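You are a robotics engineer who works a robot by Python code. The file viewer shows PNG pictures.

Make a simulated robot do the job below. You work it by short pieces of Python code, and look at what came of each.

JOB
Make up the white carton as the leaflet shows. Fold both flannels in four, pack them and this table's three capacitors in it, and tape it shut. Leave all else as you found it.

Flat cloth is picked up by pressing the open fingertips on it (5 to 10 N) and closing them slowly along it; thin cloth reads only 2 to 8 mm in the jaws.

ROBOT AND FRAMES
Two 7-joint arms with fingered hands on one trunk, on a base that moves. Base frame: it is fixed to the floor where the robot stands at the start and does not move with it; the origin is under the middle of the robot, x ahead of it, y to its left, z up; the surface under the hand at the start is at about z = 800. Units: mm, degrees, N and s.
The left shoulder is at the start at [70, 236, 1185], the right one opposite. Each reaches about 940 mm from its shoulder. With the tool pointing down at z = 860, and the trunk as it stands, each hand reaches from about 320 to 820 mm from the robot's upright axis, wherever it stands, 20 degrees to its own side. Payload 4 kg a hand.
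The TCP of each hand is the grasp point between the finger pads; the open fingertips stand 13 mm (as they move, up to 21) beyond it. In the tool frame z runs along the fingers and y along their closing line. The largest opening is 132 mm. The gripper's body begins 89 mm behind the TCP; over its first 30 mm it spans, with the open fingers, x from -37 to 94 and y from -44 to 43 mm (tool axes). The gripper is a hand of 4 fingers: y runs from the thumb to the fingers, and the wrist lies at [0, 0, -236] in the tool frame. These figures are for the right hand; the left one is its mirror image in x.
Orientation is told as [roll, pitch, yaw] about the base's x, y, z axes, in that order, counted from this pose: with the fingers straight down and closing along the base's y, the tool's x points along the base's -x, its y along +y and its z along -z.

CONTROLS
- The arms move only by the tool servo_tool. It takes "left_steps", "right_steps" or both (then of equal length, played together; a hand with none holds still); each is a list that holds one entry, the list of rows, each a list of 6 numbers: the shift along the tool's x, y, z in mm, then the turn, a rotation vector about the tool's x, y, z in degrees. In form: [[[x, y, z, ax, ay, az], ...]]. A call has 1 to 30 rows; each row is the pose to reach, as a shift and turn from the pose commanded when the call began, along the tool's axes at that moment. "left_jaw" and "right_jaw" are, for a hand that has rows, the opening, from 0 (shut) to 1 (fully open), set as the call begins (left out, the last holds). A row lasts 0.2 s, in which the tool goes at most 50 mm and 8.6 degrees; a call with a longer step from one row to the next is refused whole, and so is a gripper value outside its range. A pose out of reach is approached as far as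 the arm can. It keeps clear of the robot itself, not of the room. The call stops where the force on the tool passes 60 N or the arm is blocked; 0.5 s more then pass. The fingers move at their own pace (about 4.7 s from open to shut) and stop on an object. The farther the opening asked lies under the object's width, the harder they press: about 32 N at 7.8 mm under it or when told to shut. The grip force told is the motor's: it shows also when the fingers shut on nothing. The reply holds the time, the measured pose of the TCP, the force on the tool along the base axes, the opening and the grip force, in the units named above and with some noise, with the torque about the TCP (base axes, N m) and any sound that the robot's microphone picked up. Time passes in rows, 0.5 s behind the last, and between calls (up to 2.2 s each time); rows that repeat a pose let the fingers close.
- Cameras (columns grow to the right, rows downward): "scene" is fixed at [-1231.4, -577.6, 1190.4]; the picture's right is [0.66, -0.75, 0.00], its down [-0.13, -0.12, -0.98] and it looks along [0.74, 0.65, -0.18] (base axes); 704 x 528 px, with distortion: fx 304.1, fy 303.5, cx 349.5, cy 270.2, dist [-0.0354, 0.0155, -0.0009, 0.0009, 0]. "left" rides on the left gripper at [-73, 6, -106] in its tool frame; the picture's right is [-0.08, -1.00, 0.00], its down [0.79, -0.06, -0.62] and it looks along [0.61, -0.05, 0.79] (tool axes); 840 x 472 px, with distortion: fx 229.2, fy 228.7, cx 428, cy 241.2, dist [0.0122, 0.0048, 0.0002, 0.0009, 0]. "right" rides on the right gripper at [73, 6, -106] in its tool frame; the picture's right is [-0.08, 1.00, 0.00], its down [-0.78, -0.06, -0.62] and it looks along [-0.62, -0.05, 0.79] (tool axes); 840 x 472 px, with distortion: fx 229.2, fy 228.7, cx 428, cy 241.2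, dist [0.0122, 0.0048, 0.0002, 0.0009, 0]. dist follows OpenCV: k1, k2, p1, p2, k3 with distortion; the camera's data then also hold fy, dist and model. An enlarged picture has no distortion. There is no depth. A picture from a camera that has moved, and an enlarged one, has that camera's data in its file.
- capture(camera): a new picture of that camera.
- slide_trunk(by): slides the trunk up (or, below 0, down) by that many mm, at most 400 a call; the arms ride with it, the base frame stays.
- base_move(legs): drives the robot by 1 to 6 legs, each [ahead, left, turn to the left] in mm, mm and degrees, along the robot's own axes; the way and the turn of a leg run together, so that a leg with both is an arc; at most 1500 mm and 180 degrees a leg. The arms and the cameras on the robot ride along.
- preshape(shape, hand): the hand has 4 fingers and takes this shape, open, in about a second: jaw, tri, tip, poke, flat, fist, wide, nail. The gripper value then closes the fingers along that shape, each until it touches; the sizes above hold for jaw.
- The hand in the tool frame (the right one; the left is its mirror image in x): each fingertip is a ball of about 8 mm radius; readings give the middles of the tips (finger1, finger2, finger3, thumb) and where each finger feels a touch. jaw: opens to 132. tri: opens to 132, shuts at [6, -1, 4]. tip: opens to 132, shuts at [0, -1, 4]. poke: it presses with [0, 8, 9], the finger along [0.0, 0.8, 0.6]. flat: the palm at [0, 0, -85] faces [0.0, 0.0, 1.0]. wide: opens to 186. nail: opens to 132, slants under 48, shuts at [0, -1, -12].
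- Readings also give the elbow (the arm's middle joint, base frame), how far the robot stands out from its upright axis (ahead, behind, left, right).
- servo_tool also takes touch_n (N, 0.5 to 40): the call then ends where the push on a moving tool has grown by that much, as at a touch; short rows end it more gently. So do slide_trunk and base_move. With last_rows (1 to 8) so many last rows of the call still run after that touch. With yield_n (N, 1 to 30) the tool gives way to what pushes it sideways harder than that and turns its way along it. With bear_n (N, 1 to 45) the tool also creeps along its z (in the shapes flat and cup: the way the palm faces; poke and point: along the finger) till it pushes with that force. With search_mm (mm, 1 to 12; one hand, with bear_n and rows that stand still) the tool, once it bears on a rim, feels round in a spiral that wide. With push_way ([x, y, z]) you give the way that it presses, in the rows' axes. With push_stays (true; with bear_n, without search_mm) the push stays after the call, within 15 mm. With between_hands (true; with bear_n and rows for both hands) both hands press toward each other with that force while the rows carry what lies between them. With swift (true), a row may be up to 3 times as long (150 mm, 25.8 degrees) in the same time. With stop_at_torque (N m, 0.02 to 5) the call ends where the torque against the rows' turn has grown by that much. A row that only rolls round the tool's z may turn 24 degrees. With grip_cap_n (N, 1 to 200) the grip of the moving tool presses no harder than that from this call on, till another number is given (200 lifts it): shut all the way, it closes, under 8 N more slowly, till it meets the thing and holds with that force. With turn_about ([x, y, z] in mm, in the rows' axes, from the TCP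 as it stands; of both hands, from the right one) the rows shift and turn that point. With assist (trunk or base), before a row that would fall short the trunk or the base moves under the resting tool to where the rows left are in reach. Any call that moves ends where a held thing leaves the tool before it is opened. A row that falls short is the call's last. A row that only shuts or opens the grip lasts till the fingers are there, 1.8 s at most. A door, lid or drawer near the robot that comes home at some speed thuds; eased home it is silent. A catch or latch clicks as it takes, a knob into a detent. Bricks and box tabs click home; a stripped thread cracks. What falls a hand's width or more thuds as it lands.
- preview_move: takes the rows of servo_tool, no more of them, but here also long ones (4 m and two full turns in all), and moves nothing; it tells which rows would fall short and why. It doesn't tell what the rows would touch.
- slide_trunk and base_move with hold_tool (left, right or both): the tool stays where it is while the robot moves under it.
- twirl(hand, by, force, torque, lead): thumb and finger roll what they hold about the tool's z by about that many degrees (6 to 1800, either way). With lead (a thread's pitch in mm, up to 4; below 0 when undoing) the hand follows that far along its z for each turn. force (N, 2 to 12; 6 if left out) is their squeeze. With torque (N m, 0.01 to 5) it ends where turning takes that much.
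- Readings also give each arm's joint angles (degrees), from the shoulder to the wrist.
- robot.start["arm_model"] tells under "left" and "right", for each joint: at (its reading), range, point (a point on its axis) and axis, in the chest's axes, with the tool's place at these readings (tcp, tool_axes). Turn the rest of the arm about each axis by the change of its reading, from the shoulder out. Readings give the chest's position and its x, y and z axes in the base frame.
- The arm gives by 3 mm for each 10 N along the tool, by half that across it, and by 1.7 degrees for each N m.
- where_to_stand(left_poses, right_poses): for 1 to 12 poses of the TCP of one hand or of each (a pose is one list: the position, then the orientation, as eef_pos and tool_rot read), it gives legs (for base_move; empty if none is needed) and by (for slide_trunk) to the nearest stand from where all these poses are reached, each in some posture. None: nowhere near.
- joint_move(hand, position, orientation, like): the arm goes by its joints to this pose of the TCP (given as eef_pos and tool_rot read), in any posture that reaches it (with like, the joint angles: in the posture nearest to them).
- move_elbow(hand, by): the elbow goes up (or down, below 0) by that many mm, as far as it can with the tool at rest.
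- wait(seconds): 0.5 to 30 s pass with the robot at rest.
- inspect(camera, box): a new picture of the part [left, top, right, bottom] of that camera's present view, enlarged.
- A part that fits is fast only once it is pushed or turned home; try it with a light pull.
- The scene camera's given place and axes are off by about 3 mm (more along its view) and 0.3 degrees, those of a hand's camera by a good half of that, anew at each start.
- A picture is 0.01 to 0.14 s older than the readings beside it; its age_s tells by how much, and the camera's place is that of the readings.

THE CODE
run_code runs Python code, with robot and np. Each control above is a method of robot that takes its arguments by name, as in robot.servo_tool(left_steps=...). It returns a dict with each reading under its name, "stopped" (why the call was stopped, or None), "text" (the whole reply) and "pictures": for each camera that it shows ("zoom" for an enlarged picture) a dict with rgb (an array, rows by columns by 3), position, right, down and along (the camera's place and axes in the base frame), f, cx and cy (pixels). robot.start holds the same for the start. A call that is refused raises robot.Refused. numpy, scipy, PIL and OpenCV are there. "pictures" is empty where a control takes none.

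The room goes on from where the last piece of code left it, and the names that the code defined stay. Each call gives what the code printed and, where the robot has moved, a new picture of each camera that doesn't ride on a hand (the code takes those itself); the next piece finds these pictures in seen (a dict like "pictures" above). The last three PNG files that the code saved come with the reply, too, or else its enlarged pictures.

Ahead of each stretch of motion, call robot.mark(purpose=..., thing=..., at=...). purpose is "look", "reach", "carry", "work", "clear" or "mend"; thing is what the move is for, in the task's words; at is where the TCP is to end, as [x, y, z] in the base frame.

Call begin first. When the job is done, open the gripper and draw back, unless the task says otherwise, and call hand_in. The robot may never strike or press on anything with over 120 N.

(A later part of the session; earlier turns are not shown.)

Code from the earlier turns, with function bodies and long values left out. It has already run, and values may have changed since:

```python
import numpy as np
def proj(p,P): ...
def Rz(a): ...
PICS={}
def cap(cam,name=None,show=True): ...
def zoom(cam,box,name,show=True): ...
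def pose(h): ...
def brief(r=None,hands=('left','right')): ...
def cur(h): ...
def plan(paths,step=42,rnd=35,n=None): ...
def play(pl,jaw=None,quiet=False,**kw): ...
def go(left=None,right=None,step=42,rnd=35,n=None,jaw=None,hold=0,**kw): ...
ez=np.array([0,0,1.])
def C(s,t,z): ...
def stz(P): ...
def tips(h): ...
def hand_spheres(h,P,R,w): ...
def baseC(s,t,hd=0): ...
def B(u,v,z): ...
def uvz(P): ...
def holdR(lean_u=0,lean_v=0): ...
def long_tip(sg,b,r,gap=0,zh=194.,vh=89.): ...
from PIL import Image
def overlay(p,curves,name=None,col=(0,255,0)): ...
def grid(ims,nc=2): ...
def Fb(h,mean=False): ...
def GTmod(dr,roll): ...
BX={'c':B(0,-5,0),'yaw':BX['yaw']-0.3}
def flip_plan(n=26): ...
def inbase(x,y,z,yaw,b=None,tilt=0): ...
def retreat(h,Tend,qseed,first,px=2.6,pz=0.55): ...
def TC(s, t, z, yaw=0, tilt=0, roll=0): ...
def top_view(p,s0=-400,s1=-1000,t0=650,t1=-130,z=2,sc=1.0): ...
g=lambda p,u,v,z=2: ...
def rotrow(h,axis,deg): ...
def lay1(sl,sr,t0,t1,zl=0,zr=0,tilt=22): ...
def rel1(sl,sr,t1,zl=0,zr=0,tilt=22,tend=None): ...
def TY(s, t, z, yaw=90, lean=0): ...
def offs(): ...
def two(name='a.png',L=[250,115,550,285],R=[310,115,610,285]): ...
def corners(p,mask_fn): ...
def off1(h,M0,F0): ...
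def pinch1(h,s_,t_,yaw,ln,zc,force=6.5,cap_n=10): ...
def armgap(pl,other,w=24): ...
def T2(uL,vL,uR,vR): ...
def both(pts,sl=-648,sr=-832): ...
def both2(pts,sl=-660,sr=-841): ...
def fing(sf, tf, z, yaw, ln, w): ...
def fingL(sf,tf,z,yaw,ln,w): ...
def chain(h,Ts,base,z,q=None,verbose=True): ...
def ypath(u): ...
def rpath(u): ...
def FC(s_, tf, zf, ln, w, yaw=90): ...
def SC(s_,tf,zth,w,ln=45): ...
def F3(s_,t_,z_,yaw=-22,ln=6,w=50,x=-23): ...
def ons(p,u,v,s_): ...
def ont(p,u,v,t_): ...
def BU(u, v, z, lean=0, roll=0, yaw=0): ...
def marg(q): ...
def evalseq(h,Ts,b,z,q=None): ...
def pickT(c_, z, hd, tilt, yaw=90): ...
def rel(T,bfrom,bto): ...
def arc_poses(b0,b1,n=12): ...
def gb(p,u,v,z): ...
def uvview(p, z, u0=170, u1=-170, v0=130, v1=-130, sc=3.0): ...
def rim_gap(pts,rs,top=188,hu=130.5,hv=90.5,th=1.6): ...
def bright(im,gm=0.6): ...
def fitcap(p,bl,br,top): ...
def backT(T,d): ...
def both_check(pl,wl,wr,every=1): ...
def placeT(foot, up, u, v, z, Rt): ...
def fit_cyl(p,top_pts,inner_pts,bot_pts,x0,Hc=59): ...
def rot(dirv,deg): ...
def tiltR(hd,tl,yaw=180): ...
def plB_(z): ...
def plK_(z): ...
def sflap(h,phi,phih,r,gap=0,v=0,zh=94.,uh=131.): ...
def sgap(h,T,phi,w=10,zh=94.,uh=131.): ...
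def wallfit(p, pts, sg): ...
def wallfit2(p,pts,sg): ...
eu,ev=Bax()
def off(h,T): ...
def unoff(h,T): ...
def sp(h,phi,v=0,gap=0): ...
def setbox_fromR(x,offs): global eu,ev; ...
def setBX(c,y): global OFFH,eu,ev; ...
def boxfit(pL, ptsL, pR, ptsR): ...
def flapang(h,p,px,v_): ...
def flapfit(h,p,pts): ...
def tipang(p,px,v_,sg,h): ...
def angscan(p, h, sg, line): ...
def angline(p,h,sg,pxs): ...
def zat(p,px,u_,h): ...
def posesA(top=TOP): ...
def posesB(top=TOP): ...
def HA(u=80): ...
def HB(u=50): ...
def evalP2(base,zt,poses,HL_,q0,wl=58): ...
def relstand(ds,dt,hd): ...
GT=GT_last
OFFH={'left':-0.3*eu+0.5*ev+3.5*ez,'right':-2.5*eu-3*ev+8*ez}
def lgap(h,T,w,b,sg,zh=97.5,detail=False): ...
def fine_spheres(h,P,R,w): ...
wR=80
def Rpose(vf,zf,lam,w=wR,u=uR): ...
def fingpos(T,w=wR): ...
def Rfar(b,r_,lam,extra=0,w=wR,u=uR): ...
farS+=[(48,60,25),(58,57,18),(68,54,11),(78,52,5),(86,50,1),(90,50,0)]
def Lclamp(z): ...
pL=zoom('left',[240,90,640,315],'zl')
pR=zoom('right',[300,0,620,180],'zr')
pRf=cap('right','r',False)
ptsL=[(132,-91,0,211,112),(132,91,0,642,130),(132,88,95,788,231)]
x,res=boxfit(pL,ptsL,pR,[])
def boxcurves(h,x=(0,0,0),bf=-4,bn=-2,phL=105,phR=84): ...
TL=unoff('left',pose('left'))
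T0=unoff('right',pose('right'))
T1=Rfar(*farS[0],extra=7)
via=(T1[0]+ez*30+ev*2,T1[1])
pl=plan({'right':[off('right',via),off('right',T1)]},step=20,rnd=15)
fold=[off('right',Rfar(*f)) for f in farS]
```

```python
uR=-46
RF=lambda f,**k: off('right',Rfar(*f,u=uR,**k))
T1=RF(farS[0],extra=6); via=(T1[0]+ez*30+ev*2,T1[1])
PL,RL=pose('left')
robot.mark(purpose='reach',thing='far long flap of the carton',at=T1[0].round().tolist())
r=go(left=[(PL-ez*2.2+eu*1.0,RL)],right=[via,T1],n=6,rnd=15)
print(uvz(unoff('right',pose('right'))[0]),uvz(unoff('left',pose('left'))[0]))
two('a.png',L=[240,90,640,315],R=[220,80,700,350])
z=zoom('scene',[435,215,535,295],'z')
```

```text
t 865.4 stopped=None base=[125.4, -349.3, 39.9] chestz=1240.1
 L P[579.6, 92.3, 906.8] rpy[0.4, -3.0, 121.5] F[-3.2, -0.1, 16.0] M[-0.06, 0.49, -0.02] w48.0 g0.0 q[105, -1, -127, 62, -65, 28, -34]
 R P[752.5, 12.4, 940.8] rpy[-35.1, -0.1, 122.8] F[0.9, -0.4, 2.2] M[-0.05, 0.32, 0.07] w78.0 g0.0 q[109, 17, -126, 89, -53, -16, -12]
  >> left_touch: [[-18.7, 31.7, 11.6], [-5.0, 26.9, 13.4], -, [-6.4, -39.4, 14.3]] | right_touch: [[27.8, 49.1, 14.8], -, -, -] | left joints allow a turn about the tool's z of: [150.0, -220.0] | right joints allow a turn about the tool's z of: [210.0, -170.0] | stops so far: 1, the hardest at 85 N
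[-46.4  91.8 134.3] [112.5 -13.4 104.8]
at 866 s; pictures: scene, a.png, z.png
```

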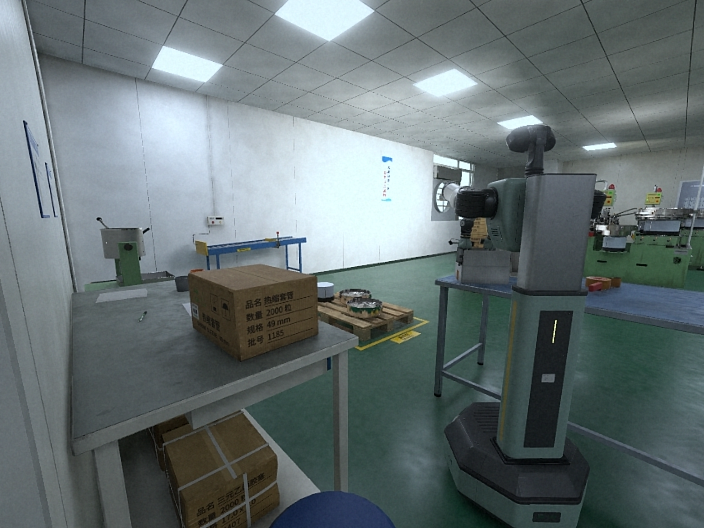

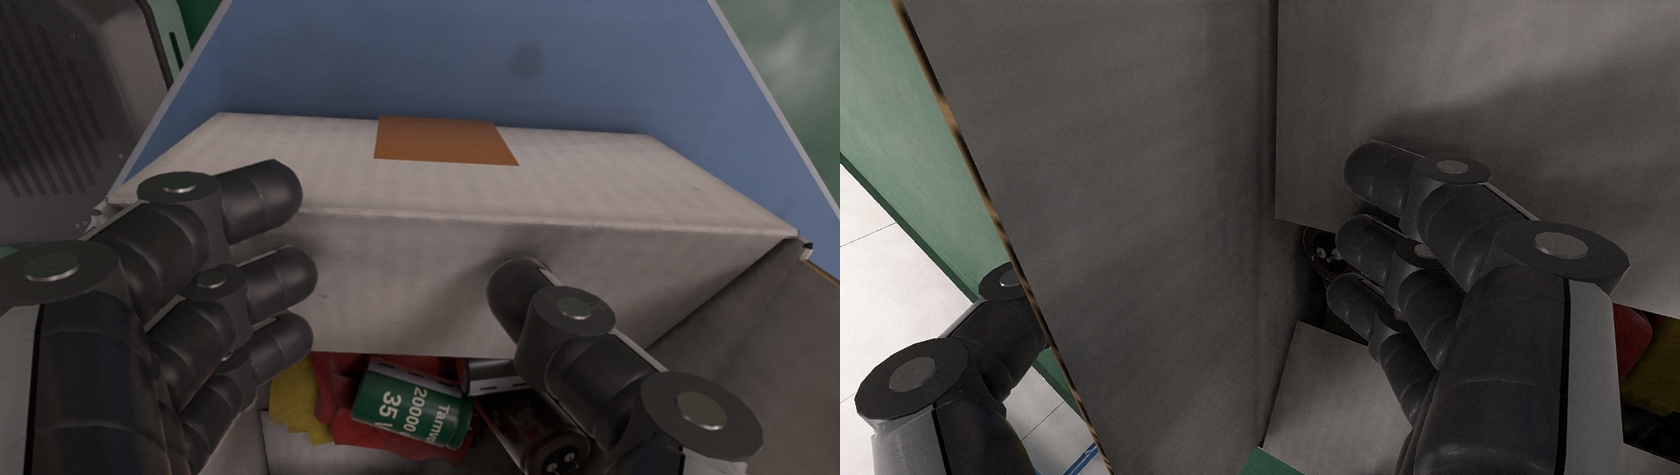

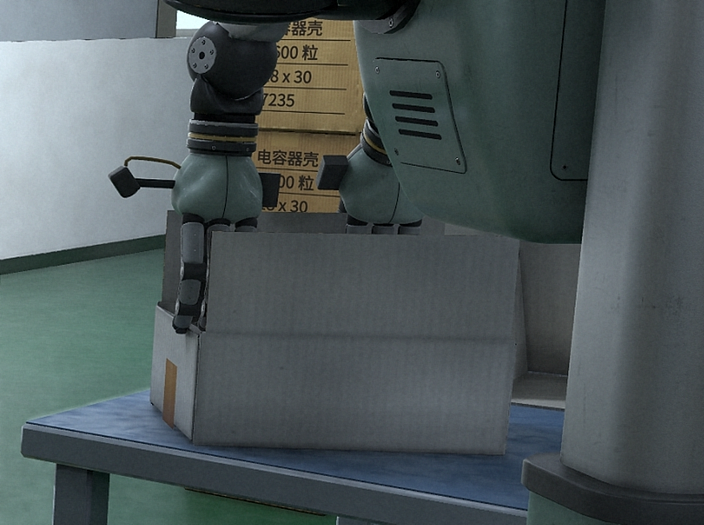

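```python
p=PICS['b']
im=overlay(p,boxcurves('right',bf=-3,phR=90,phL=112),None); Image.fromarray(im).save('o1.png')
# angle of the right short flap from its far tip corner
tgt=np.array([1276-840,218])
for ph in (84,87,90,93):
    a=np.radians(ph); print(ph,proj(p,B(-(130.5-91*np.sin(a)),87,94+1.5+91*np.cos(a))+OFFH['right'])[0].round(1),tgt)
```

```text
84 [424.9 233.5] [436 218]
87 [431.1 228.5] [436 218]
90 [437.  223.1] [436 218]
93 [442.6 217.4] [436 218]
at 866 s; pictures: o1.png
```

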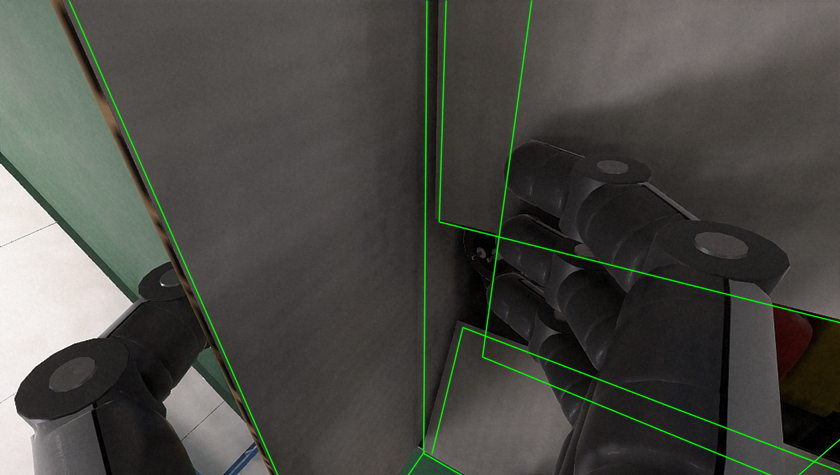

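```python
W=[RF(f) for f in farS[:5]]
robot.mark(purpose='work',thing='far long flap of the carton',at=W[-1][0].round().tolist())
r=go(right=W,n=10,rnd=6,touch_n=12)
brief(hands=['left'])
print(uvz(unoff('right',pose('right'))[0]),uvz(unoff('left',pose('left'))[0]))
two('a.png',L=[240,90,700,350],R=[220,80,700,350])
z=zoom('scene',[435,215,535,295],'z')
```

```text
t 868.7 stopped=None base=[125.4, -349.3, 39.9] chestz=1240.6
 R P[703.0, -22.4, 938.2] rpy[-32.8, -0.2, 122.4] F[7.8, 1.3, 1.3] M[-0.08, 0.57, 0.05] w80.4 g0.0 q[111, 20, -125, 101, -57, -18, -3]
  >> left_touch: [[-18.1, 29.9, 10.3], [-5.8, 33.9, 14.9], -, [-6.2, -35.1, 13.5]] | right_touch: [-, -, -, [0.5, -45.4, -19.8]] | right joints allow a turn about the tool's z of: [190.0, -180.0] | stops so far: 1, the hardest at 85 N
t 868.7 stopped=None base=[125.4, -349.3, 39.9] chestz=1240.6
 L P[581.5, 91.5, 906.2] rpy[0.0, -2.9, 121.1] F[-3.2, -2.2, 15.4] M[0.08, 0.17, -0.28] w44.8 g0.1 q[105, -1, -127, 63, -65, 28, -34]
[-48.6  31.3 131.7] [110.8 -12.2 104.2]
at 869 s; pictures: scene, a.png, z.png
```

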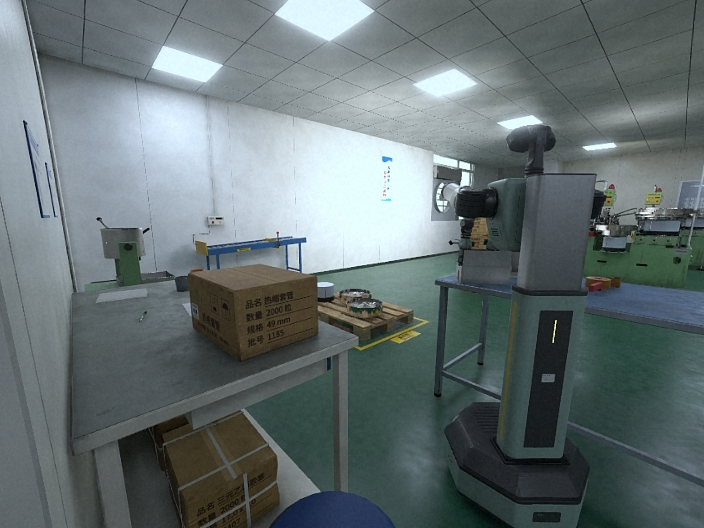

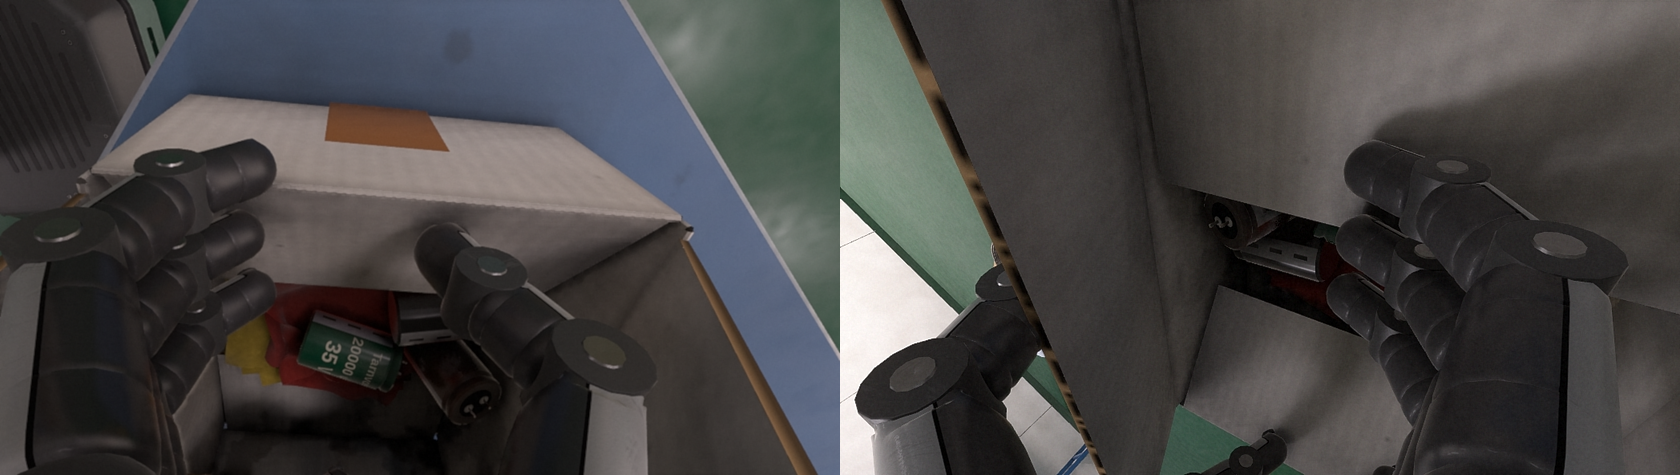

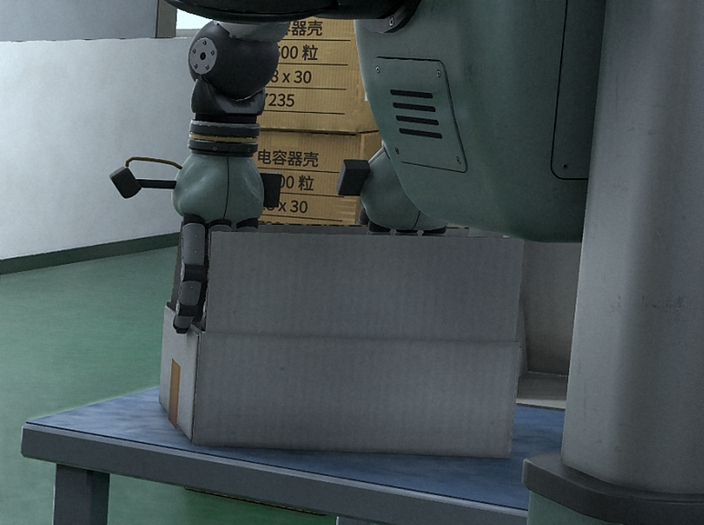

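```python
pL=PICS['a']; pR=PICS['b']
ptsL=[(132,-91,0,191,95),(132,91,0,559,127),(132,88,95,681,219)]
ptsR=[(131,88,95,1178-840,404),(-40,87,94,1171-840,185)]
x,res=boxfit(pL,ptsL,pR,ptsR); print(x,res)
cs=lambda h,b: boxcurves(h,x,bf=b,phR=90,phL=115)
a=overlay(pL,cs('left',18)); b=overlay(pR,cs('right',18))
Image.fromarray(grid([a,b])).save('o1.png')
```

```text
[-4.2 -5.4 -4. ] [ 2.1 -7.9  1.7  3.8 -5.1 -1.3  6.8  2.8 -9.1 -3.2]
at 869 s; pictures: o1.png
```

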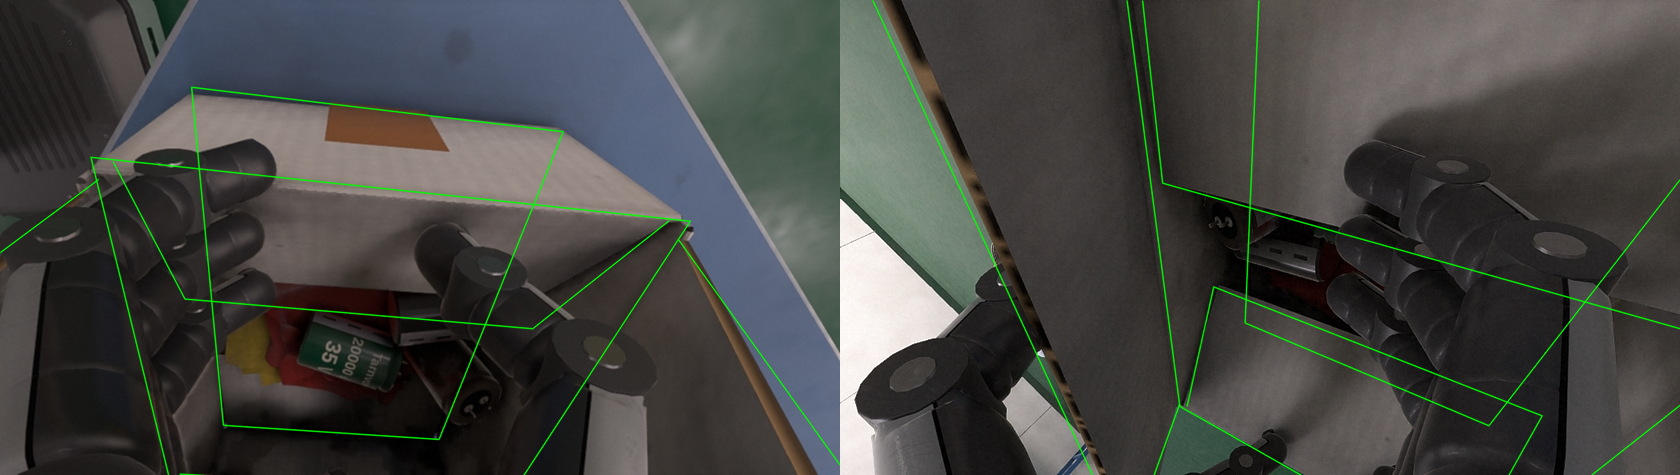

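```python
setBX(B(x[0],x[1],0),BX['yaw']+x[2]); print(stz(BX['c']),BX['yaw'])
TR=unoff('right',pose('right')); TL=unoff('left',pose('left'))
print('R',uvz(TR[0]),[uvz(t-OFFH['right']).round(1) for t in tips('right')])
print('L',uvz(TL[0]),[uvz(t-OFFH['left']).round(1) for t in tips('left')])
for b in (16,18,20,22,24): print(b,np.round(lgap('right',TR,80,b,1,detail=True),1))
for b in (25,30,34,38,42,46): print('left',b,np.round(lgap('left',TL,45,b,1,detail=True),1),np.round(lgap('left',TL,20,b,1,detail=True),1))
th=uvz(tips('right')[3]-OFFH['right']); a=np.radians(20); d=th[1:]-[90.5,97.5]; print('thumb r',d@[-np.sin(a),np.cos(a)],'n',d@[np.cos(a),np.sin(a)])
for f in [(24,58,30),(28,56,27),(34,54,24),(40,52,21),(48,50,17),(58,48,12),(68,47,8),(78,46,4),(86,46,1),(90,46,0)]:
    T=Rfar(*f,u=uR); th=uvz(T[0]+T[1]@np.array([0,-10-wR/2,4])); a=np.radians(f[0]); d=th[1:]-[90.5,97.5]
    print(f,uvz(T[0]).round(1),fingpos(T).round(1),'tip n %.1f'%(d@[np.cos(a),np.sin(a)]),np.round(lgap('right',T,wR,f[0],1,detail=True),1),'near',round(lgap('right',T,wR,-2,-1),1))
```

```text
[275.1  57.4   0. ] 36.2
R [-42.   39.9 131.7] [array([-67. ,   4.2, 101.3]), array([-43.5,   2.1, 101.6]), array([-21.1,   1.9, 101.2]), array([-39.2,  84.1, 156.2])]
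L [114.3 -14.8 104.2] [array([136.2, -44.2, 100.1]), array([113.6, -48.4,  97.9]), array([ 90.5, -45.2,  98.3]), array([115.7,  15.4, 101.1])]
16 [-10.3  91.   36. ]
18 [-8.2 91.  36. ]
20 [-5.2 91.  36. ]
22 [-2.1 91.  36. ]
24 [ 1.1 91.  36. ]
left 25 [18.  88.6 38. ] [20.5 89.1 38. ]
left 30 [10.1 90.8 38. ] [12.7 91.  38. ]
left 34 [ 3.8 91.  38. ] [ 6.3 91.  38. ]
left 38 [-2.5 91.  38. ] [ 0.1 91.  38. ]
left 42 [-8.3 91.  38. ] [-5.7 91.  38. ]
left 46 [-9.1 78.4 37. ] [-7.9 91.  38. ]
thumb r 57.3518767890971 n 14.051077786676654
(24, 58, 30) [-46.   34.8 134.8] [-46.   -4.2 106.5] tip n 14.5 [ 0.  79.9 35. ] near 39.0
(28, 56, 27) [-46.   28.3 133.4] [-46.  -12.2 107.1] tip n 11.9 [-0. 67. 34.] near 38.5
(34, 54, 24) [-46.   21.4 131.3] [-46.  -20.4 107.2] tip n 10.1 [-0.  64.9 34. ] near 36.1
(40, 52, 21) [-46.   16.6 129.6] [-46.  -26.4 107.7] tip n 10.0 [-0. 52. 33.] near 32.8
(48, 50, 17) [-46.   11.  127.6] [-46.  -33.4 108.8] tip n 10.0 [-0. 50. 33.] near 29.3
(58, 48, 12) [-46.    5.4 124.9] [-46.  -40.6 110.1] tip n 10.0 [-0. 48. 33.] near 26.7
(68, 47, 8) [-46.    0.6 121.4] [-46.  -46.2 109.7] tip n 10.0 [ 0. 47. 33.] near 24.7
(78, 46, 4) [-46.   -2.6 117.3] [-46.  -50.1 109. ] tip n 10.0 [ 0. 46. 33.] near 24.6
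(86, 46, 1) [-46.   -4.8 113.8] [-46.  -52.7 108. ] tip n 10.0 [ 0. 46. 33.] near 23.3
(90, 46, 0) [-46.   -5.5 111.5] [-46.  -53.5 106.5] tip n 10.0 [-0. 46. 33.] near 22.7
at 869 s; pictures: none, as the robot has not moved
```

```python
uR=-43
farS2=[(26,55,30),(30,53,28),(36,50,25),(42,48,21),(50,46,17),(60,45,12),(70,45,8),(80,45,4),(87,45,1),(90,45,0)]
for f in farS2: T=Rfar(*f,u=uR); print(f,uvz(T[0]).round(1),fingpos(T).round(1))
print(uvz(unoff('right',cur('right'))[0]))
W=[RF(f) for f in farS2[:3]]
robot.mark(purpose='work',thing='far long flap of the carton',at=W[-1][0].round().tolist())
r=go(right=W,n=5,rnd=4,touch_n=14)
brief(hands=['left'])
print('Fb',Fb('right') if callable(Fb) else Fb)
print(uvz(unoff('right',pose('right'))[0]),uvz(unoff('left',pose('left'))[0]))
two('a.png',L=[240,90,700,350],R=[220,80,700,350])
```

```text
(26, 55, 30) [-43.   33.4 131.4] [-43.   -5.7 103.1]
(30, 53, 28) [-43.   28.1 129.3] [-43.  -11.9 102.3]
(36, 50, 25) [-43.   22.2 126.3] [-43.  -19.2 101.5]
(42, 48, 21) [-43.   17.7 125.7] [-43.  -25.3 103.8]
(50, 46, 17) [-43.   12.7 123.9] [-43.  -31.7 105.1]
(60, 45, 12) [-43.    6.8 122.2] [-43.  -39.1 107.3]
(70, 45, 8) [-43.    1.6 119.3] [-43.  -45.3 107.7]
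(80, 45, 4) [-43.   -2.2 115.7] [-43.  -49.8 107.3]
(87, 45, 1) [-43.  -4. 113.] [-43.  -51.9 107.1]
(90, 45, 0) [-43.   -4.5 111.5] [-43.  -52.5 106.5]
[-39.6  36.3 132.2]
t 870.4 stopped=None base=[125.4, -349.3, 39.9] chestz=1240.5
 R P[690.7, -29.7, 936.4] rpy[-25.7, 0.0, 119.0] F[5.0, 4.0, 7.9] M[0.1, 0.09, 0.15] w80.0 g0.2 q[111, 19, -123, 98, -61, -10, -2]
  >> left_touch: [[-17.7, 29.2, 10.1], -, -, [-5.9, -35.0, 14.8]] | right_touch: [-, -, -, [0.3, -44.8, 4.7]] | right joints allow a turn about the tool's z of: [180.0, -180.0] | stops so far: 1, the hardest at 85 N
t 870.4 stopped=None base=[125.4, -349.3, 39.9] chestz=1240.5
 L P[581.3, 91.3, 906.0] rpy[-0.2, -2.8, 120.9] F[-2.4, -2.9, 14.2] M[0.1, 0.12, -0.33] w45.6 g0.1 q[105, -1, -127, 63, -65, 27, -34]
Fb (array([1.1, 6.3, 7.9]), array([0. , 0.1, 0.1]))
[-42.4  25.6 129.9] [114.2 -15.1 104. ]
at 871 s; pictures: scene, a.png
```

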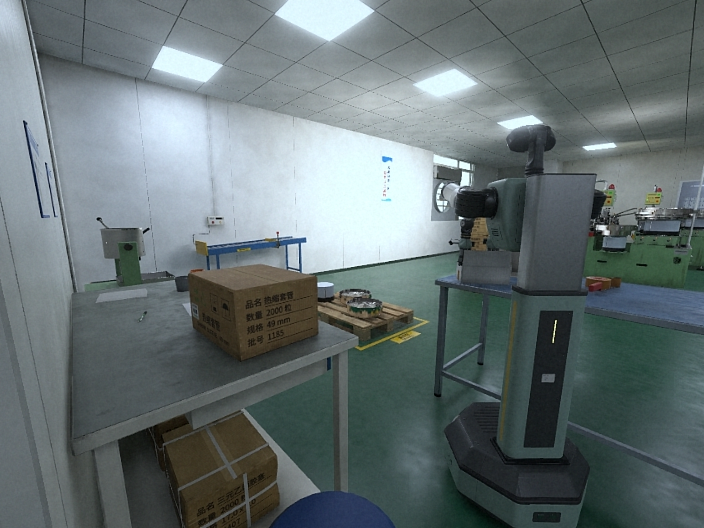

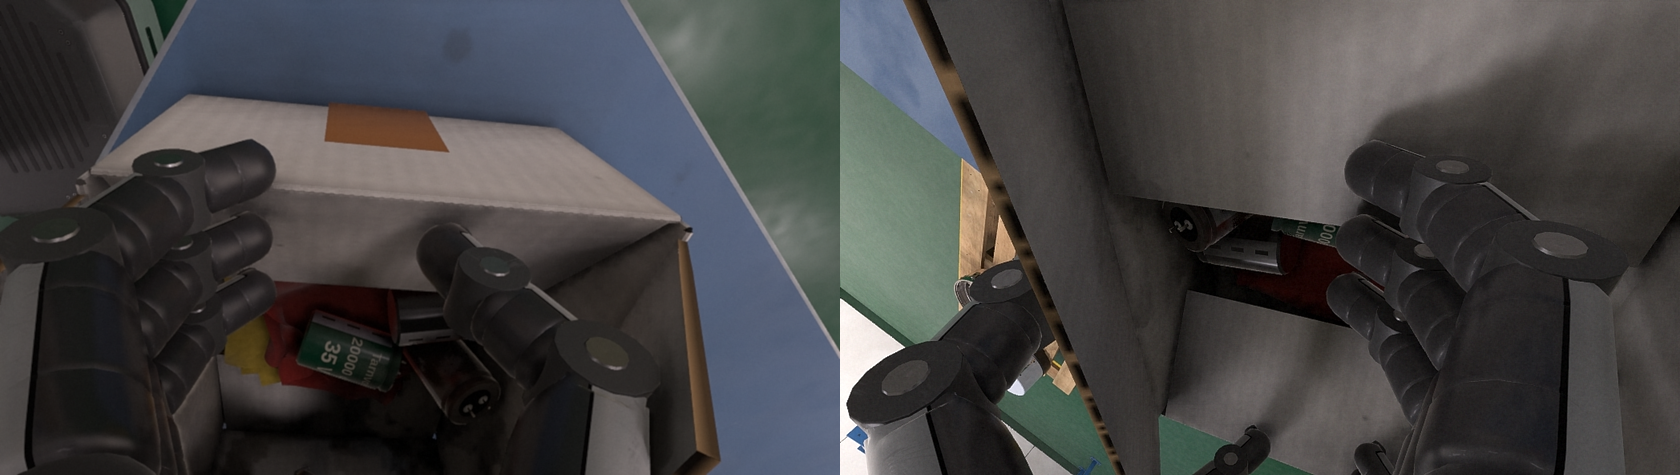

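```python
from scipy.interpolate import PchipInterpolator
def farP(b,r_,lam,w=wR,u=None): return off('right',Rfar(b,r_,lam,w=w,u=uR if u is None else u))
seqR=[(39,49,23),(42,48,21),(44,47.5,20),(46,47,19),(49,46,17),(54,45,14),(61,45,9),(69,45,3),(77,45,-3),(84,45,-8),(88,45,-10),(89,45,-11)]
us=np.linspace(-43,-50,len(seqR))
plR=[farP(*f,u=u_) for f,u_ in zip(seqR,us)]
TL=cur('left'); q0=uvz(unoff('left',TL)[0]); print(q0)
wL=52
RLs=holdR(0,8)
def nearP(b,r_,lam,gap=0,u=100,w=wL):
    # left hand: middle fingertip on the outside of the near flap
    R=holdR(0,lam); vz=long_tip(-1,b,r_,gap-1.3,97.5,90.5)
    return B(u,vz[0],vz[1])-R@np.array([0,8+w/2,5]),R
for lam in (-10,0,10):
    T=nearP(-2,75,lam); c,rr=hand_spheres('left',*T,wL); print(lam,uvz(T[0]).round(1),uvz(T[0]+T[1]@np.array([0,-10-wL/2,4])).round(1),np.round(lgap('left',T,wL,-2,-1,detail=True),1))
```

```text
[118.  -16.1 102.3]
-10 [100.  -70.5 182.9] [100.  -34.3 185.2] [-0. 75. 25.]
0 [100.  -69.1 177.1] [100.  -33.1 173.1] [-0. 75. 17.]
10 [100.  -68.8 171.1] [100.  -34.  160.9] [-0.2 85.3 10. ]
at 871 s; pictures: none, as the robot has not moved
```

```python
Th=nearP(-2,80,-10,gap=12); Th=off('left',(Th[0]+ez*28,Th[1]))
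up1=(TL[0]+ez*112-ev*4,TL[1])
pl_=plan({'left':[up1,Th]},n=10,rnd=14)['left']
plL=[TL,TL]+pl_
for i,(a,b_) in enumerate(zip(plL,plR)):
    Ta=unoff('left',a); bb=seqR[i][0]-4
    print(i,uvz(Ta[0]).round(0),'far',bb,round(lgap('left',Ta,50,bb,1),1),'near',round(lgap('left',Ta,52,-2,-1),1),'| R',uvz(unoff('right',b_)[0]).round(0),'near',round(lgap('right',unoff('right',b_),wR,-2,-1),1),fingpos(unoff('right',b_)).round(0))
both_check({'left':plL,'right':plR},52,wR)
```

```text
0 [118. -16. 102.] far 35 3.7 near 19.0 | R [-43.  20. 126.] near 34.9 [-43. -22. 103.]
1 [118. -16. 102.] far 38 -1.1 near 19.0 | R [-44.  18. 126.] near 33.7 [-44. -25. 104.]
2 [118. -16. 110.] far 40 -4.5 near 19.0 | R [-44.  16. 125.] near 32.8 [-44. -27. 104.]
3 [118. -17. 125.] far 42 -6.1 near 19.0 | R [-45.  15. 125.] near 32.1 [-45. -29. 104.]
4 [118. -18. 146.] far 45 -7.5 near 19.3 | R [-46.  13. 124.] near 31.5 [-46. -31. 106.]
5 [118. -18. 167.] far 50 -1.8 near 21.4 | R [-46.  10. 124.] near 30.5 [-46. -35. 107.]
6 [118. -19. 188.] far 57 26.9 near 23.9 | R [-47.   6. 124.] near 29.5 [-47. -41. 112.]
7 [117. -22. 209.] far 65 58.9 near 30.1 | R [-47.   2. 124.] near 29.8 [-47. -46. 117.]
8 [112. -40. 215.] far 73 78.8 near 17.6 | R [-48.  -1. 124.] near 28.8 [-48. -49. 121.]
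9 [106. -61. 215.] far 80 95.0 near 7.5 | R [-49.  -2. 123.] near 29.2 [-49. -50. 125.]
10 [102. -76. 215.] far 84 107.0 near 12.2 | R [-49.  -3. 122.] near 29.2 [-49. -51. 125.]
11 [100. -83. 216.] far 85 111.8 near 17.0 | R [-50.  -3. 122.] near 29.5 [-50. -51. 126.]
0 l [118 -16 106] e0 st279 rim-10 low91 | r [-45  17 134] e0 st159 rim16 low102 gap 34
1 l [118 -16 106] e0 st279 rim-10 low91 | r [-46  15 134] e0 st160 rim18 low103 gap 34
2 l [118 -16 113] e0 st280 rim-7 low99 | r [-47  13 133] e0 st161 rim19 low104 gap 35
3 l [118 -16 129] e0 st284 rim-7 low114 | r [-47  12 133] e0 st161 rim20 low104 gap 34
4 l [118 -17 150] e0 st286 rim-6 low135 | r [-48  10 132] e0 st162 rim21 low105 gap 37
5 l [118 -18 171] e0 st290 rim-5 low156 | r [-49   7 132] e0 st164 rim23 low107 gap 40
6 l [118 -19 192] e0 st294 rim-1 low177 | r [-49   3 132] e0 st167 rim24 low111 gap 47
7 l [117 -22 212] e0 st300 rim13 low198 | r [-50  -1 132] e0 st169 rim25 low116 gap 57
8 l [112 -40 218] e0 st310 rim16 low202 | r [-51  -4 132] e0 st167 rim24 low117 gap 64
9 l [106 -60 219] e0 st321 rim13 low201 | r [-51  -5 131] e0 st164 rim25 low112 gap 87
10 l [102 -75 219] e0 st330 rim17 low200 | r [-52  -6 130] e0 st163 rim25 low109 gap 92
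11 l [100 -82 219] e0 st335 rim22 low200 | r [-52  -6 130] e0 st162 rim24 low108 gap 95
{'left': [119, 15, -115, 97, -66, 16, -19], 'right': [105, 8, -128, 62, -71, 40, -27]}
at 871 s; pictures: none, as the robot has not moved
```

```python
v1=(TL[0]+ez*9+eu*3,TL[1]); v2=(TL[0]+ez*30+eu*25-ev*5,TL[1]); v3=(TL[0]+ez*115+eu*16-ev*9,TL[1])
Th=nearP(-2,80,-10,gap=12); Th=off('left',(Th[0]+ez*30,Th[1]))
pl_=plan({'left':[v1,v2,v3,Th]},n=11,rnd=14)['left']
seqR=[(38,49.5,24),(40,49,22),(41,48.5,21.5),(42,48,21),(44,47.5,20),(48,46,17.5),(54,45,14),(61,45,9),(69,45,3),(77,45,-3),(84,45,-8),(88,45,-10),(89,45,-11)]
us=np.linspace(-43,-50,len(seqR))
plR=[farP(*f,u=u_) for f,u_ in zip(seqR,us)]
plL=[TL,TL]+pl_
for i,(a,b_) in enumerate(zip(plL,plR)):
    Ta=unoff('left',a); bb=seqR[i][0]-5
    print(i,uvz(Ta[0]).round(0),'far',bb,round(lgap('left',Ta,50,bb,1),1),'near',round(lgap('left',Ta,52,-2,-1),1),'| R',uvz(unoff('right',b_)[0]).round(0),'near',round(lgap('right',unoff('right',b_),wR,-2,-1),1),fingpos(unoff('right',b_)).round(0))
```

```text
0 [118. -16. 102.] far 33 6.8 near 19.0 | R [-43.  21. 126.] near 33.9 [-43. -21. 102.]
1 [118. -16. 102.] far 35 3.7 near 19.0 | R [-44.  19. 126.] near 34.3 [-44. -24. 104.]
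2 [121. -16. 109.] far 36 -0.2 near 19.0 | R [-44.  18. 126.] near 34.0 [-44. -25. 104.]
3 [130. -18. 120.] far 37 -3.5 near 17.5 | R [-45.  18. 126.] near 33.7 [-45. -25. 104.]
4 [141. -21. 137.] far 39 6.5 near 16.2 | R [-45.  16. 125.] near 32.8 [-45. -27. 104.]
5 [140. -22. 157.] far 43 8.7 near 17.0 | R [-46.  14. 124.] near 32.0 [-46. -30. 105.]
6 [138. -23. 177.] far 49 13.1 near 18.0 | R [-47.  10. 124.] near 30.5 [-47. -35. 107.]
7 [136. -24. 197.] far 56 35.8 near 22.9 | R [-47.   6. 124.] near 29.5 [-47. -41. 112.]
8 [132. -29. 215.] far 64 64.1 near 27.1 | R [-48.   2. 124.] near 29.8 [-48. -46. 117.]
9 [122. -46. 217.] far 72 81.1 near 15.7 | R [-48.  -1. 124.] near 28.8 [-48. -49. 121.]
10 [111. -64. 217.] far 79 96.8 near 10.0 | R [-49.  -2. 123.] near 29.2 [-49. -50. 125.]
11 [104. -77. 217.] far 83 107.9 near 14.4 | R [-49.  -3. 122.] near 29.2 [-49. -51. 125.]
12 [100. -83. 218.] far 84 112.2 near 18.3 | R [-50.  -3. 122.] near 29.5 [-50. -51. 126.]
at 871 s; pictures: none, as the robot has not moved
```

```python
v1=(TL[0]+ez*9+eu*3-ev*2,TL[1]); v2=(TL[0]+ez*28+eu*25-ev*9,TL[1]); v3=(TL[0]+ez*115+eu*16-ev*11,TL[1])
pl_=plan({'left':[v1,v2,v3,Th]},n=12,rnd=14)['left']
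seqR=[(38,49.5,24),(39.5,49,22.5),(40.5,48.5,22),(42,48,21),(44,47.5,20),(48,46,17.5),(54,45,14),(61,45,9),(69,45,3),(77,45,-3),(84,45,-8),(88,45,-10),(89,45,-11)]
plR=[farP(*f,u=u_) for f,u_ in zip(seqR,us)]
plL=[TL]+pl_
print([round(lgap('left',unoff('left',a),50,s_[0]-5,1),1) for a,s_ in zip(plL,seqR)])
robot.mark(purpose='work',thing='far long flap of the carton',at=plR[-1][0].round().tolist())
r=play({'left':plL,'right':plR},jaw={'left':52/132})
print('Fb',Fb('right'))
print(uvz(unoff('right',pose('right'))[0]),uvz(unoff('left',pose('left'))[0]))
pL=cap('left','l'); pR=cap('right','r')
z=zoom('scene',[435,215,535,295],'z')
```

```text
[np.float64(6.8), np.float64(3.3), np.float64(1.4), np.float64(7.5), np.float64(12.7), np.float64(12.4), np.float64(20.3), np.float64(42.3), np.float64(66.6), np.float64(82.2), np.float64(97.5), np.float64(108.2), np.float64(112.2)]
t 874.9 stopped=None base=[125.4, -349.3, 39.9] chestz=1240.6
 L P[530.3, 44.1, 1014.6] rpy[-10.4, 0.3, 119.1] F[0.1, 0.2, -0.7] M[-0.02, -0.02, 0.02] w51.6 g0.1 q[118, 16, -113, 99, -67, 14, -18]
 R P[672.1, -48.4, 927.4] rpy[10.8, -0.2, 118.7] F[2.4, 0.2, 2.0] M[0.15, 0.05, -0.05] w80.0 g0.0 q[105, 10, -125, 63, -72, 37, -27]
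  >> right_touch: [-, -, -, [-0.9, -42.6, 7.3]] | left joints allow a turn about the tool's z of: [170.0, -190.0] | right joints allow a turn about the tool's z of: [200.0, -160.0] | stops so far: 1, the hardest at 85 N
Fb (array([-1. ,  2.2,  2. ]), array([-0. ,  0.2, -0.1]))
[-49.8   0.3 120.9] [ 97.6 -82.5 212.6]
at 875 s; pictures: scene, l.png, r.png, z.png
```

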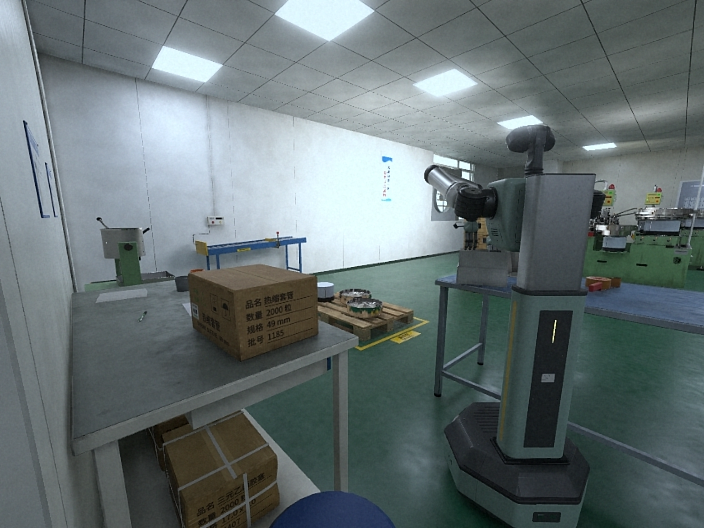

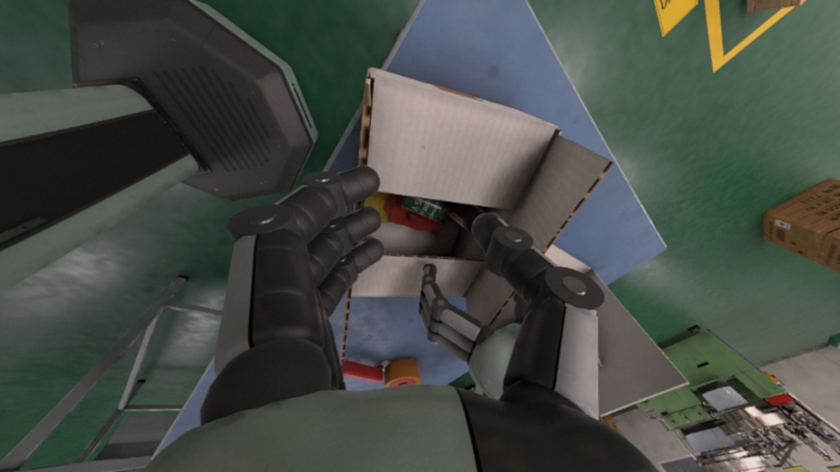

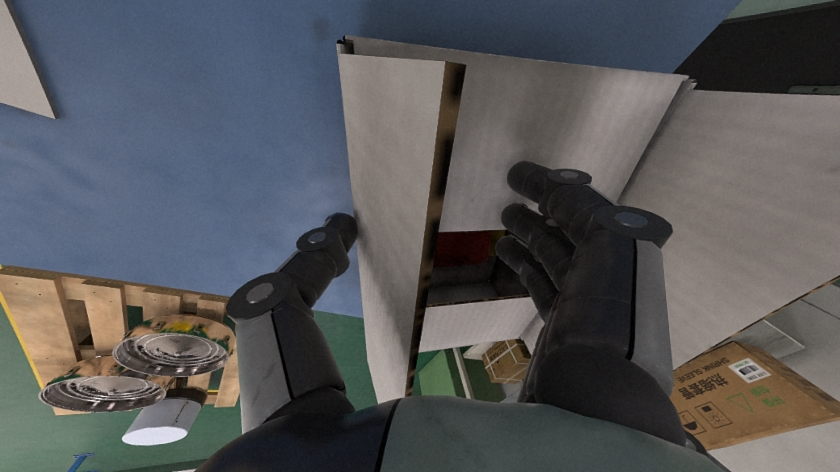

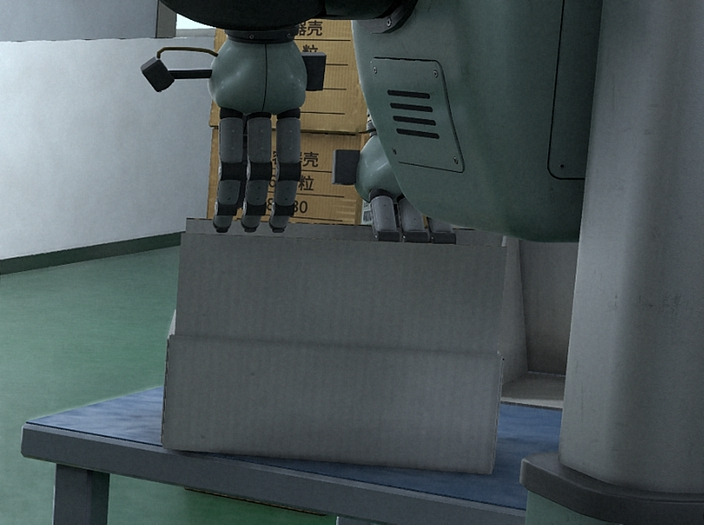

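```python
pLz=zoom('left',[300,0,720,236],'zl'); pRz=zoom('right',[300,10,740,257],'zr')
print(np.array(tips('right')).round(1))
```

```text
[[641.2 -91.4 930.9]
 [629.6 -71.  931.7]
 [619.3 -51.1 930.7]
 [713.7 -25.6 913.9]]
at 875 s; pictures: zl.png, zr.png
```

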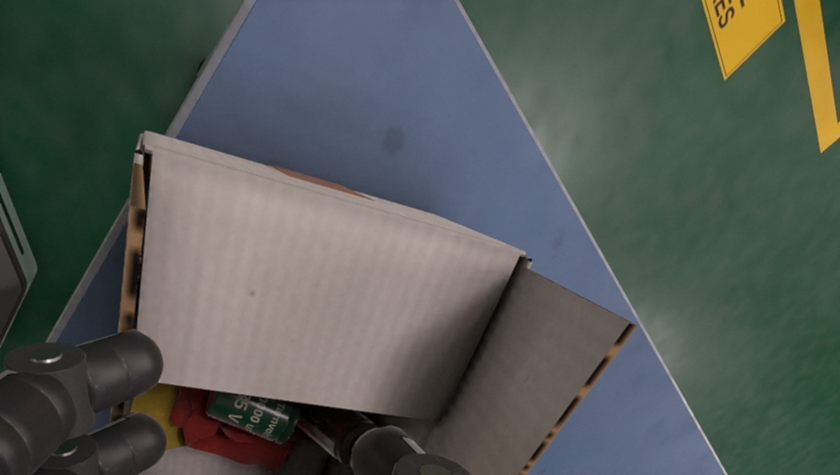

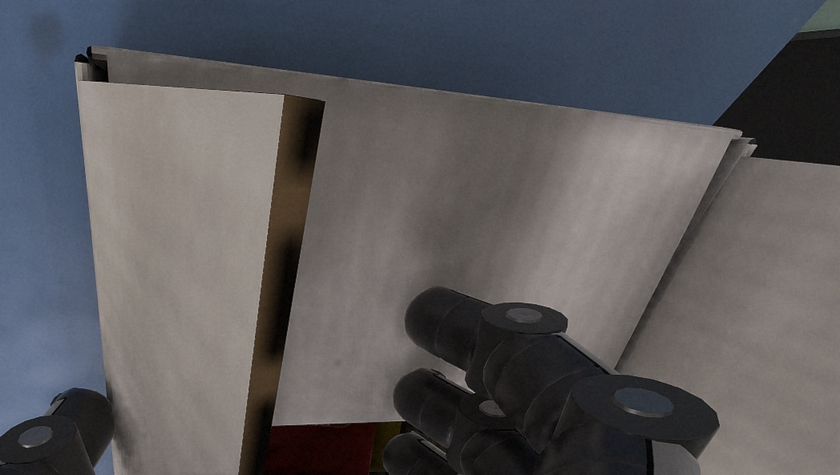

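```python
ptsL=[(132,-88,95,146,131),(132,88,95,525,251)]
ptsR=[(-132,88,95,91,46),(-132,-88,95,741,130)]
x,res=boxfit(pLz,ptsL,pRz,ptsR); print(x,res)
oldBX=dict(BX)
setBX(B(x[0],x[1],0),BX['yaw']+x[2]); print(stz(BX['c']),BX['yaw'])
for k in ((132,-92),(132,92),(-132,-92),(-132,92)): print(k,stz(B(*k,0)).round())
for b in (10,14,18,22):
    a=np.radians(b); print(b,proj(pLz,B(126,90.5-91*np.sin(a),97.5+91*np.cos(a))+OFFH['left'])[0].round(),(632,324),proj(pRz,B(-126,90.5-91*np.sin(a),97.5+91*np.cos(a))+OFFH['right'])[0].round(),(304,97))
for ph in (84,90,95,100,105):
    a=np.radians(ph); print(ph,proj(pLz,B((130.5-91*np.sin(a)),87,95.5+91*np.cos(a))+OFFH['left'])[0].round(),(439,418))
a=overlay(pLz,boxcurves('left',bf=14,phR=86,phL=100)); b=overlay(pRz,boxcurves('right',bf=14,phR=86,phL=100))
Image.fromarray(grid([a,b])).save('o1.png')
print('R',uvz(unoff('right',pose('right'))[0]),[uvz(t-OFFH['right']).round(1) for t in tips('right')])
print('L',uvz(unoff('left',pose('left'))[0]),[uvz(t-OFFH['left']).round(1) for t in tips('left')])
```

```text
[ 12.4 -44.7  -9.6] [  3.8  17.8  -5.    3.1  11.1   5.3 -15.   -1.6]
[258.7  14.    0. ] 26.6
(132, -92) [ 336. -127.    0.]
(132, 92) [418.  37.   0.]
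(-132, -92) [99. -9.  0.]
(-132, 92) [182. 155.   0.]
10 [643. 332.] (632, 324) [221.  84.] (304, 97)
14 [626. 327.] (632, 324) [300.  94.] (304, 97)
18 [609. 322.] (632, 324) [366. 103.] (304, 97)
22 [591. 317.] (632, 324) [420. 110.] (304, 97)
84 [440. 426.] (439, 418)
90 [432. 418.] (439, 418)
95 [426. 411.] (439, 418)
100 [422. 403.] (439, 418)
105 [417. 395.] (439, 418)
R [-54.3  55.2 120.9] [array([-84.6,  11.7, 124.4]), array([-61.5,   7.6, 125.2]), array([-39.3,   4.4, 124.2]), array([-46.5, 101.9, 107.4])]
L [ 77.8 -51.5 212.6] [array([ 94.8, -87.4, 200.6]), array([ 72.2, -83.7, 202.1]), array([ 48.9, -78.8, 201.3]), array([ 84.2, -15.7, 215.1])]
at 875 s; pictures: o1.png
```

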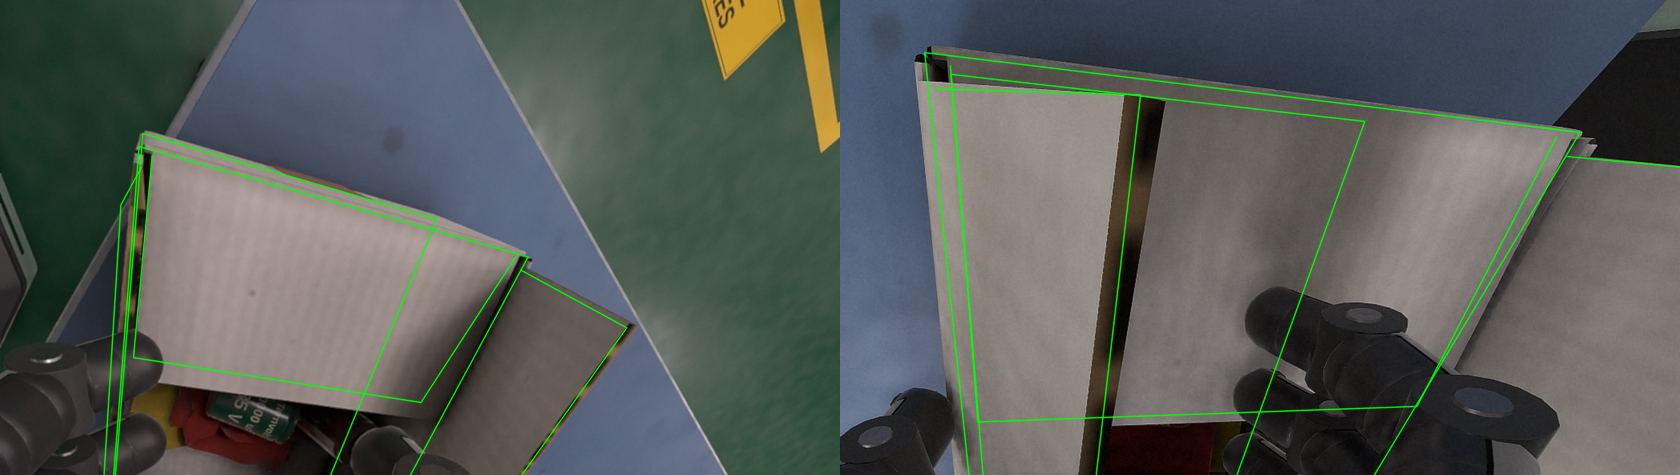

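```python
BXnow=(BX['c'].copy(),BX['yaw']); GT_keep=GT
GT=(np.array([-3,-1,0.]),GTmod(5,0)[1])
def scanStand(c,yaw,SS,TT,HH,zt=1230,uA=95):
    setBX(c,yaw); out=[]
    PA=posesA(); PB=posesB()
    for s_ in SS:
        for t_ in TT:
            for hd in HH:
                b=baseC(s_,t_,hd)
                best=None
                for q0 in ([30,5,-25,110,-45,-35,140],):
                    ra,q=evalP2(b,zt,PA,HA(uA),q0)
                    if ra[0]>3 or ra[1]>3: continue
                    rb,q2=evalP2(b,zt,PB,HB(30),q)
                    best=(s_,t_,hd,ra,rb)
                if best: out.append(best)
    return out
import time; t0=time.time()
o=scanStand(C(279,54,0),26.6,(300,370,440),(-520,-570,-620),(-15,-27,-38))
for k in o: print(k,np.round(baseC(*k[:3])))
setBX(*BXnow); print(time.time()-t0)
```

```text
(300, -520, -15, (0, 0, 105, 34, 126, 60), (6, 0, -15, 18, 193, 49)) [ 80.  96. -22.]
(300, -520, -27, (0, 0, 104, 34, 126, 78), (23, 0, -31, 27, 193, 53)) [ 80.  96. -34.]
(300, -520, -38, (0, 0, 109, 34, 126, 96), (41, 0, -35, 5, 193, 53)) [ 80.  96. -45.]
(300, -570, -15, (0, 0, 133, 34, 126, 81), (5, 0, 39, -15, 193, 73)) [ 30. 103. -22.]
(300, -570, -27, (0, 0, 134, 34, 126, 102), (33, 0, 8, 10, 193, 69)) [ 30. 103. -34.]
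(300, -570, -38, (0, 0, 149, 34, 126, 132), (62, 0, -22, 14, 193, 60)) [ 30. 103. -45.]
(300, -620, -15, (0, 0, 161, 34, 126, 105), (5, 8, 77, -24, 193, 94)) [-20. 109. -22.]
(300, -620, -27, (0, 0, 174, 34, 126, 139), (44, 0, 59, -20, 193, 99)) [-20. 109. -34.]
(370, -520, -15, (0, 0, 136, 34, 126, 65), (0, 0, -20, 19, 193, 35)) [ 88. 166. -22.]
(370, -520, -27, (0, 0, 126, 34, 126, 81), (0, 0, -15, 27, 193, 63)) [ 88. 166. -34.]
(370, -520, -38, (0, 0, 129, 34, 126, 100), (0, 0, -25, 27, 193, 76)) [ 88. 166. -45.]
(370, -570, -15, (0, 0, 158, 34, 126, 85), (0, 0, 52, -22, 193, 65)) [ 39. 172. -22.]
(370, -570, -27, (0, 0, 155, 34, 126, 106), (0, 0, 34, 14, 193, 91)) [ 39. 172. -34.]
(370, -570, -38, (0, 0, 210, 34, 126, 182), (5, 0, -15, 27, 193, 59)) [ 39. 172. -45.]
(370, -620, -15, (0, 0, 185, 34, 126, 110), (0, 18, 108, -46, 193, 95)) [-11. 178. -22.]
(370, -620, -27, (0, 0, 230, 34, 126, 182), (0, 0, 83, -25, 193, 150)) [-11. 178. -34.]
(440, -520, -15, (0, 0, 176, 34, 126, 78), (0, 0, -27, 11, 193, 26)) [ 97. 235. -22.]
(440, -520, -27, (0, 0, 161, 34, 126, 92), (0, 0, 0, 27, 193, 38)) [ 97. 235. -34.]
(440, -520, -38, (0, 0, 200, 34, 126, 151), (0, 0, -14, 27, 193, 105)) [ 97. 235. -45.]
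(440, -570, -15, (0, 0, 194, 34, 126, 98), (0, 5, 36, -40, 193, 40)) [ 48. 241. -22.]
(440, -570, -27, (0, 0, 217, 34, 126, 149), (0, 0, 53, 8, 193, 107)) [ 48. 241. -34.]
(440, -620, -15, (0, 0, 241, 34, 126, 148), (0, 34, 114, -61, 193, 100)) [ -2. 248. -22.]
9.961148262023926
at 875 s; pictures: none, as the robot has not moved
```

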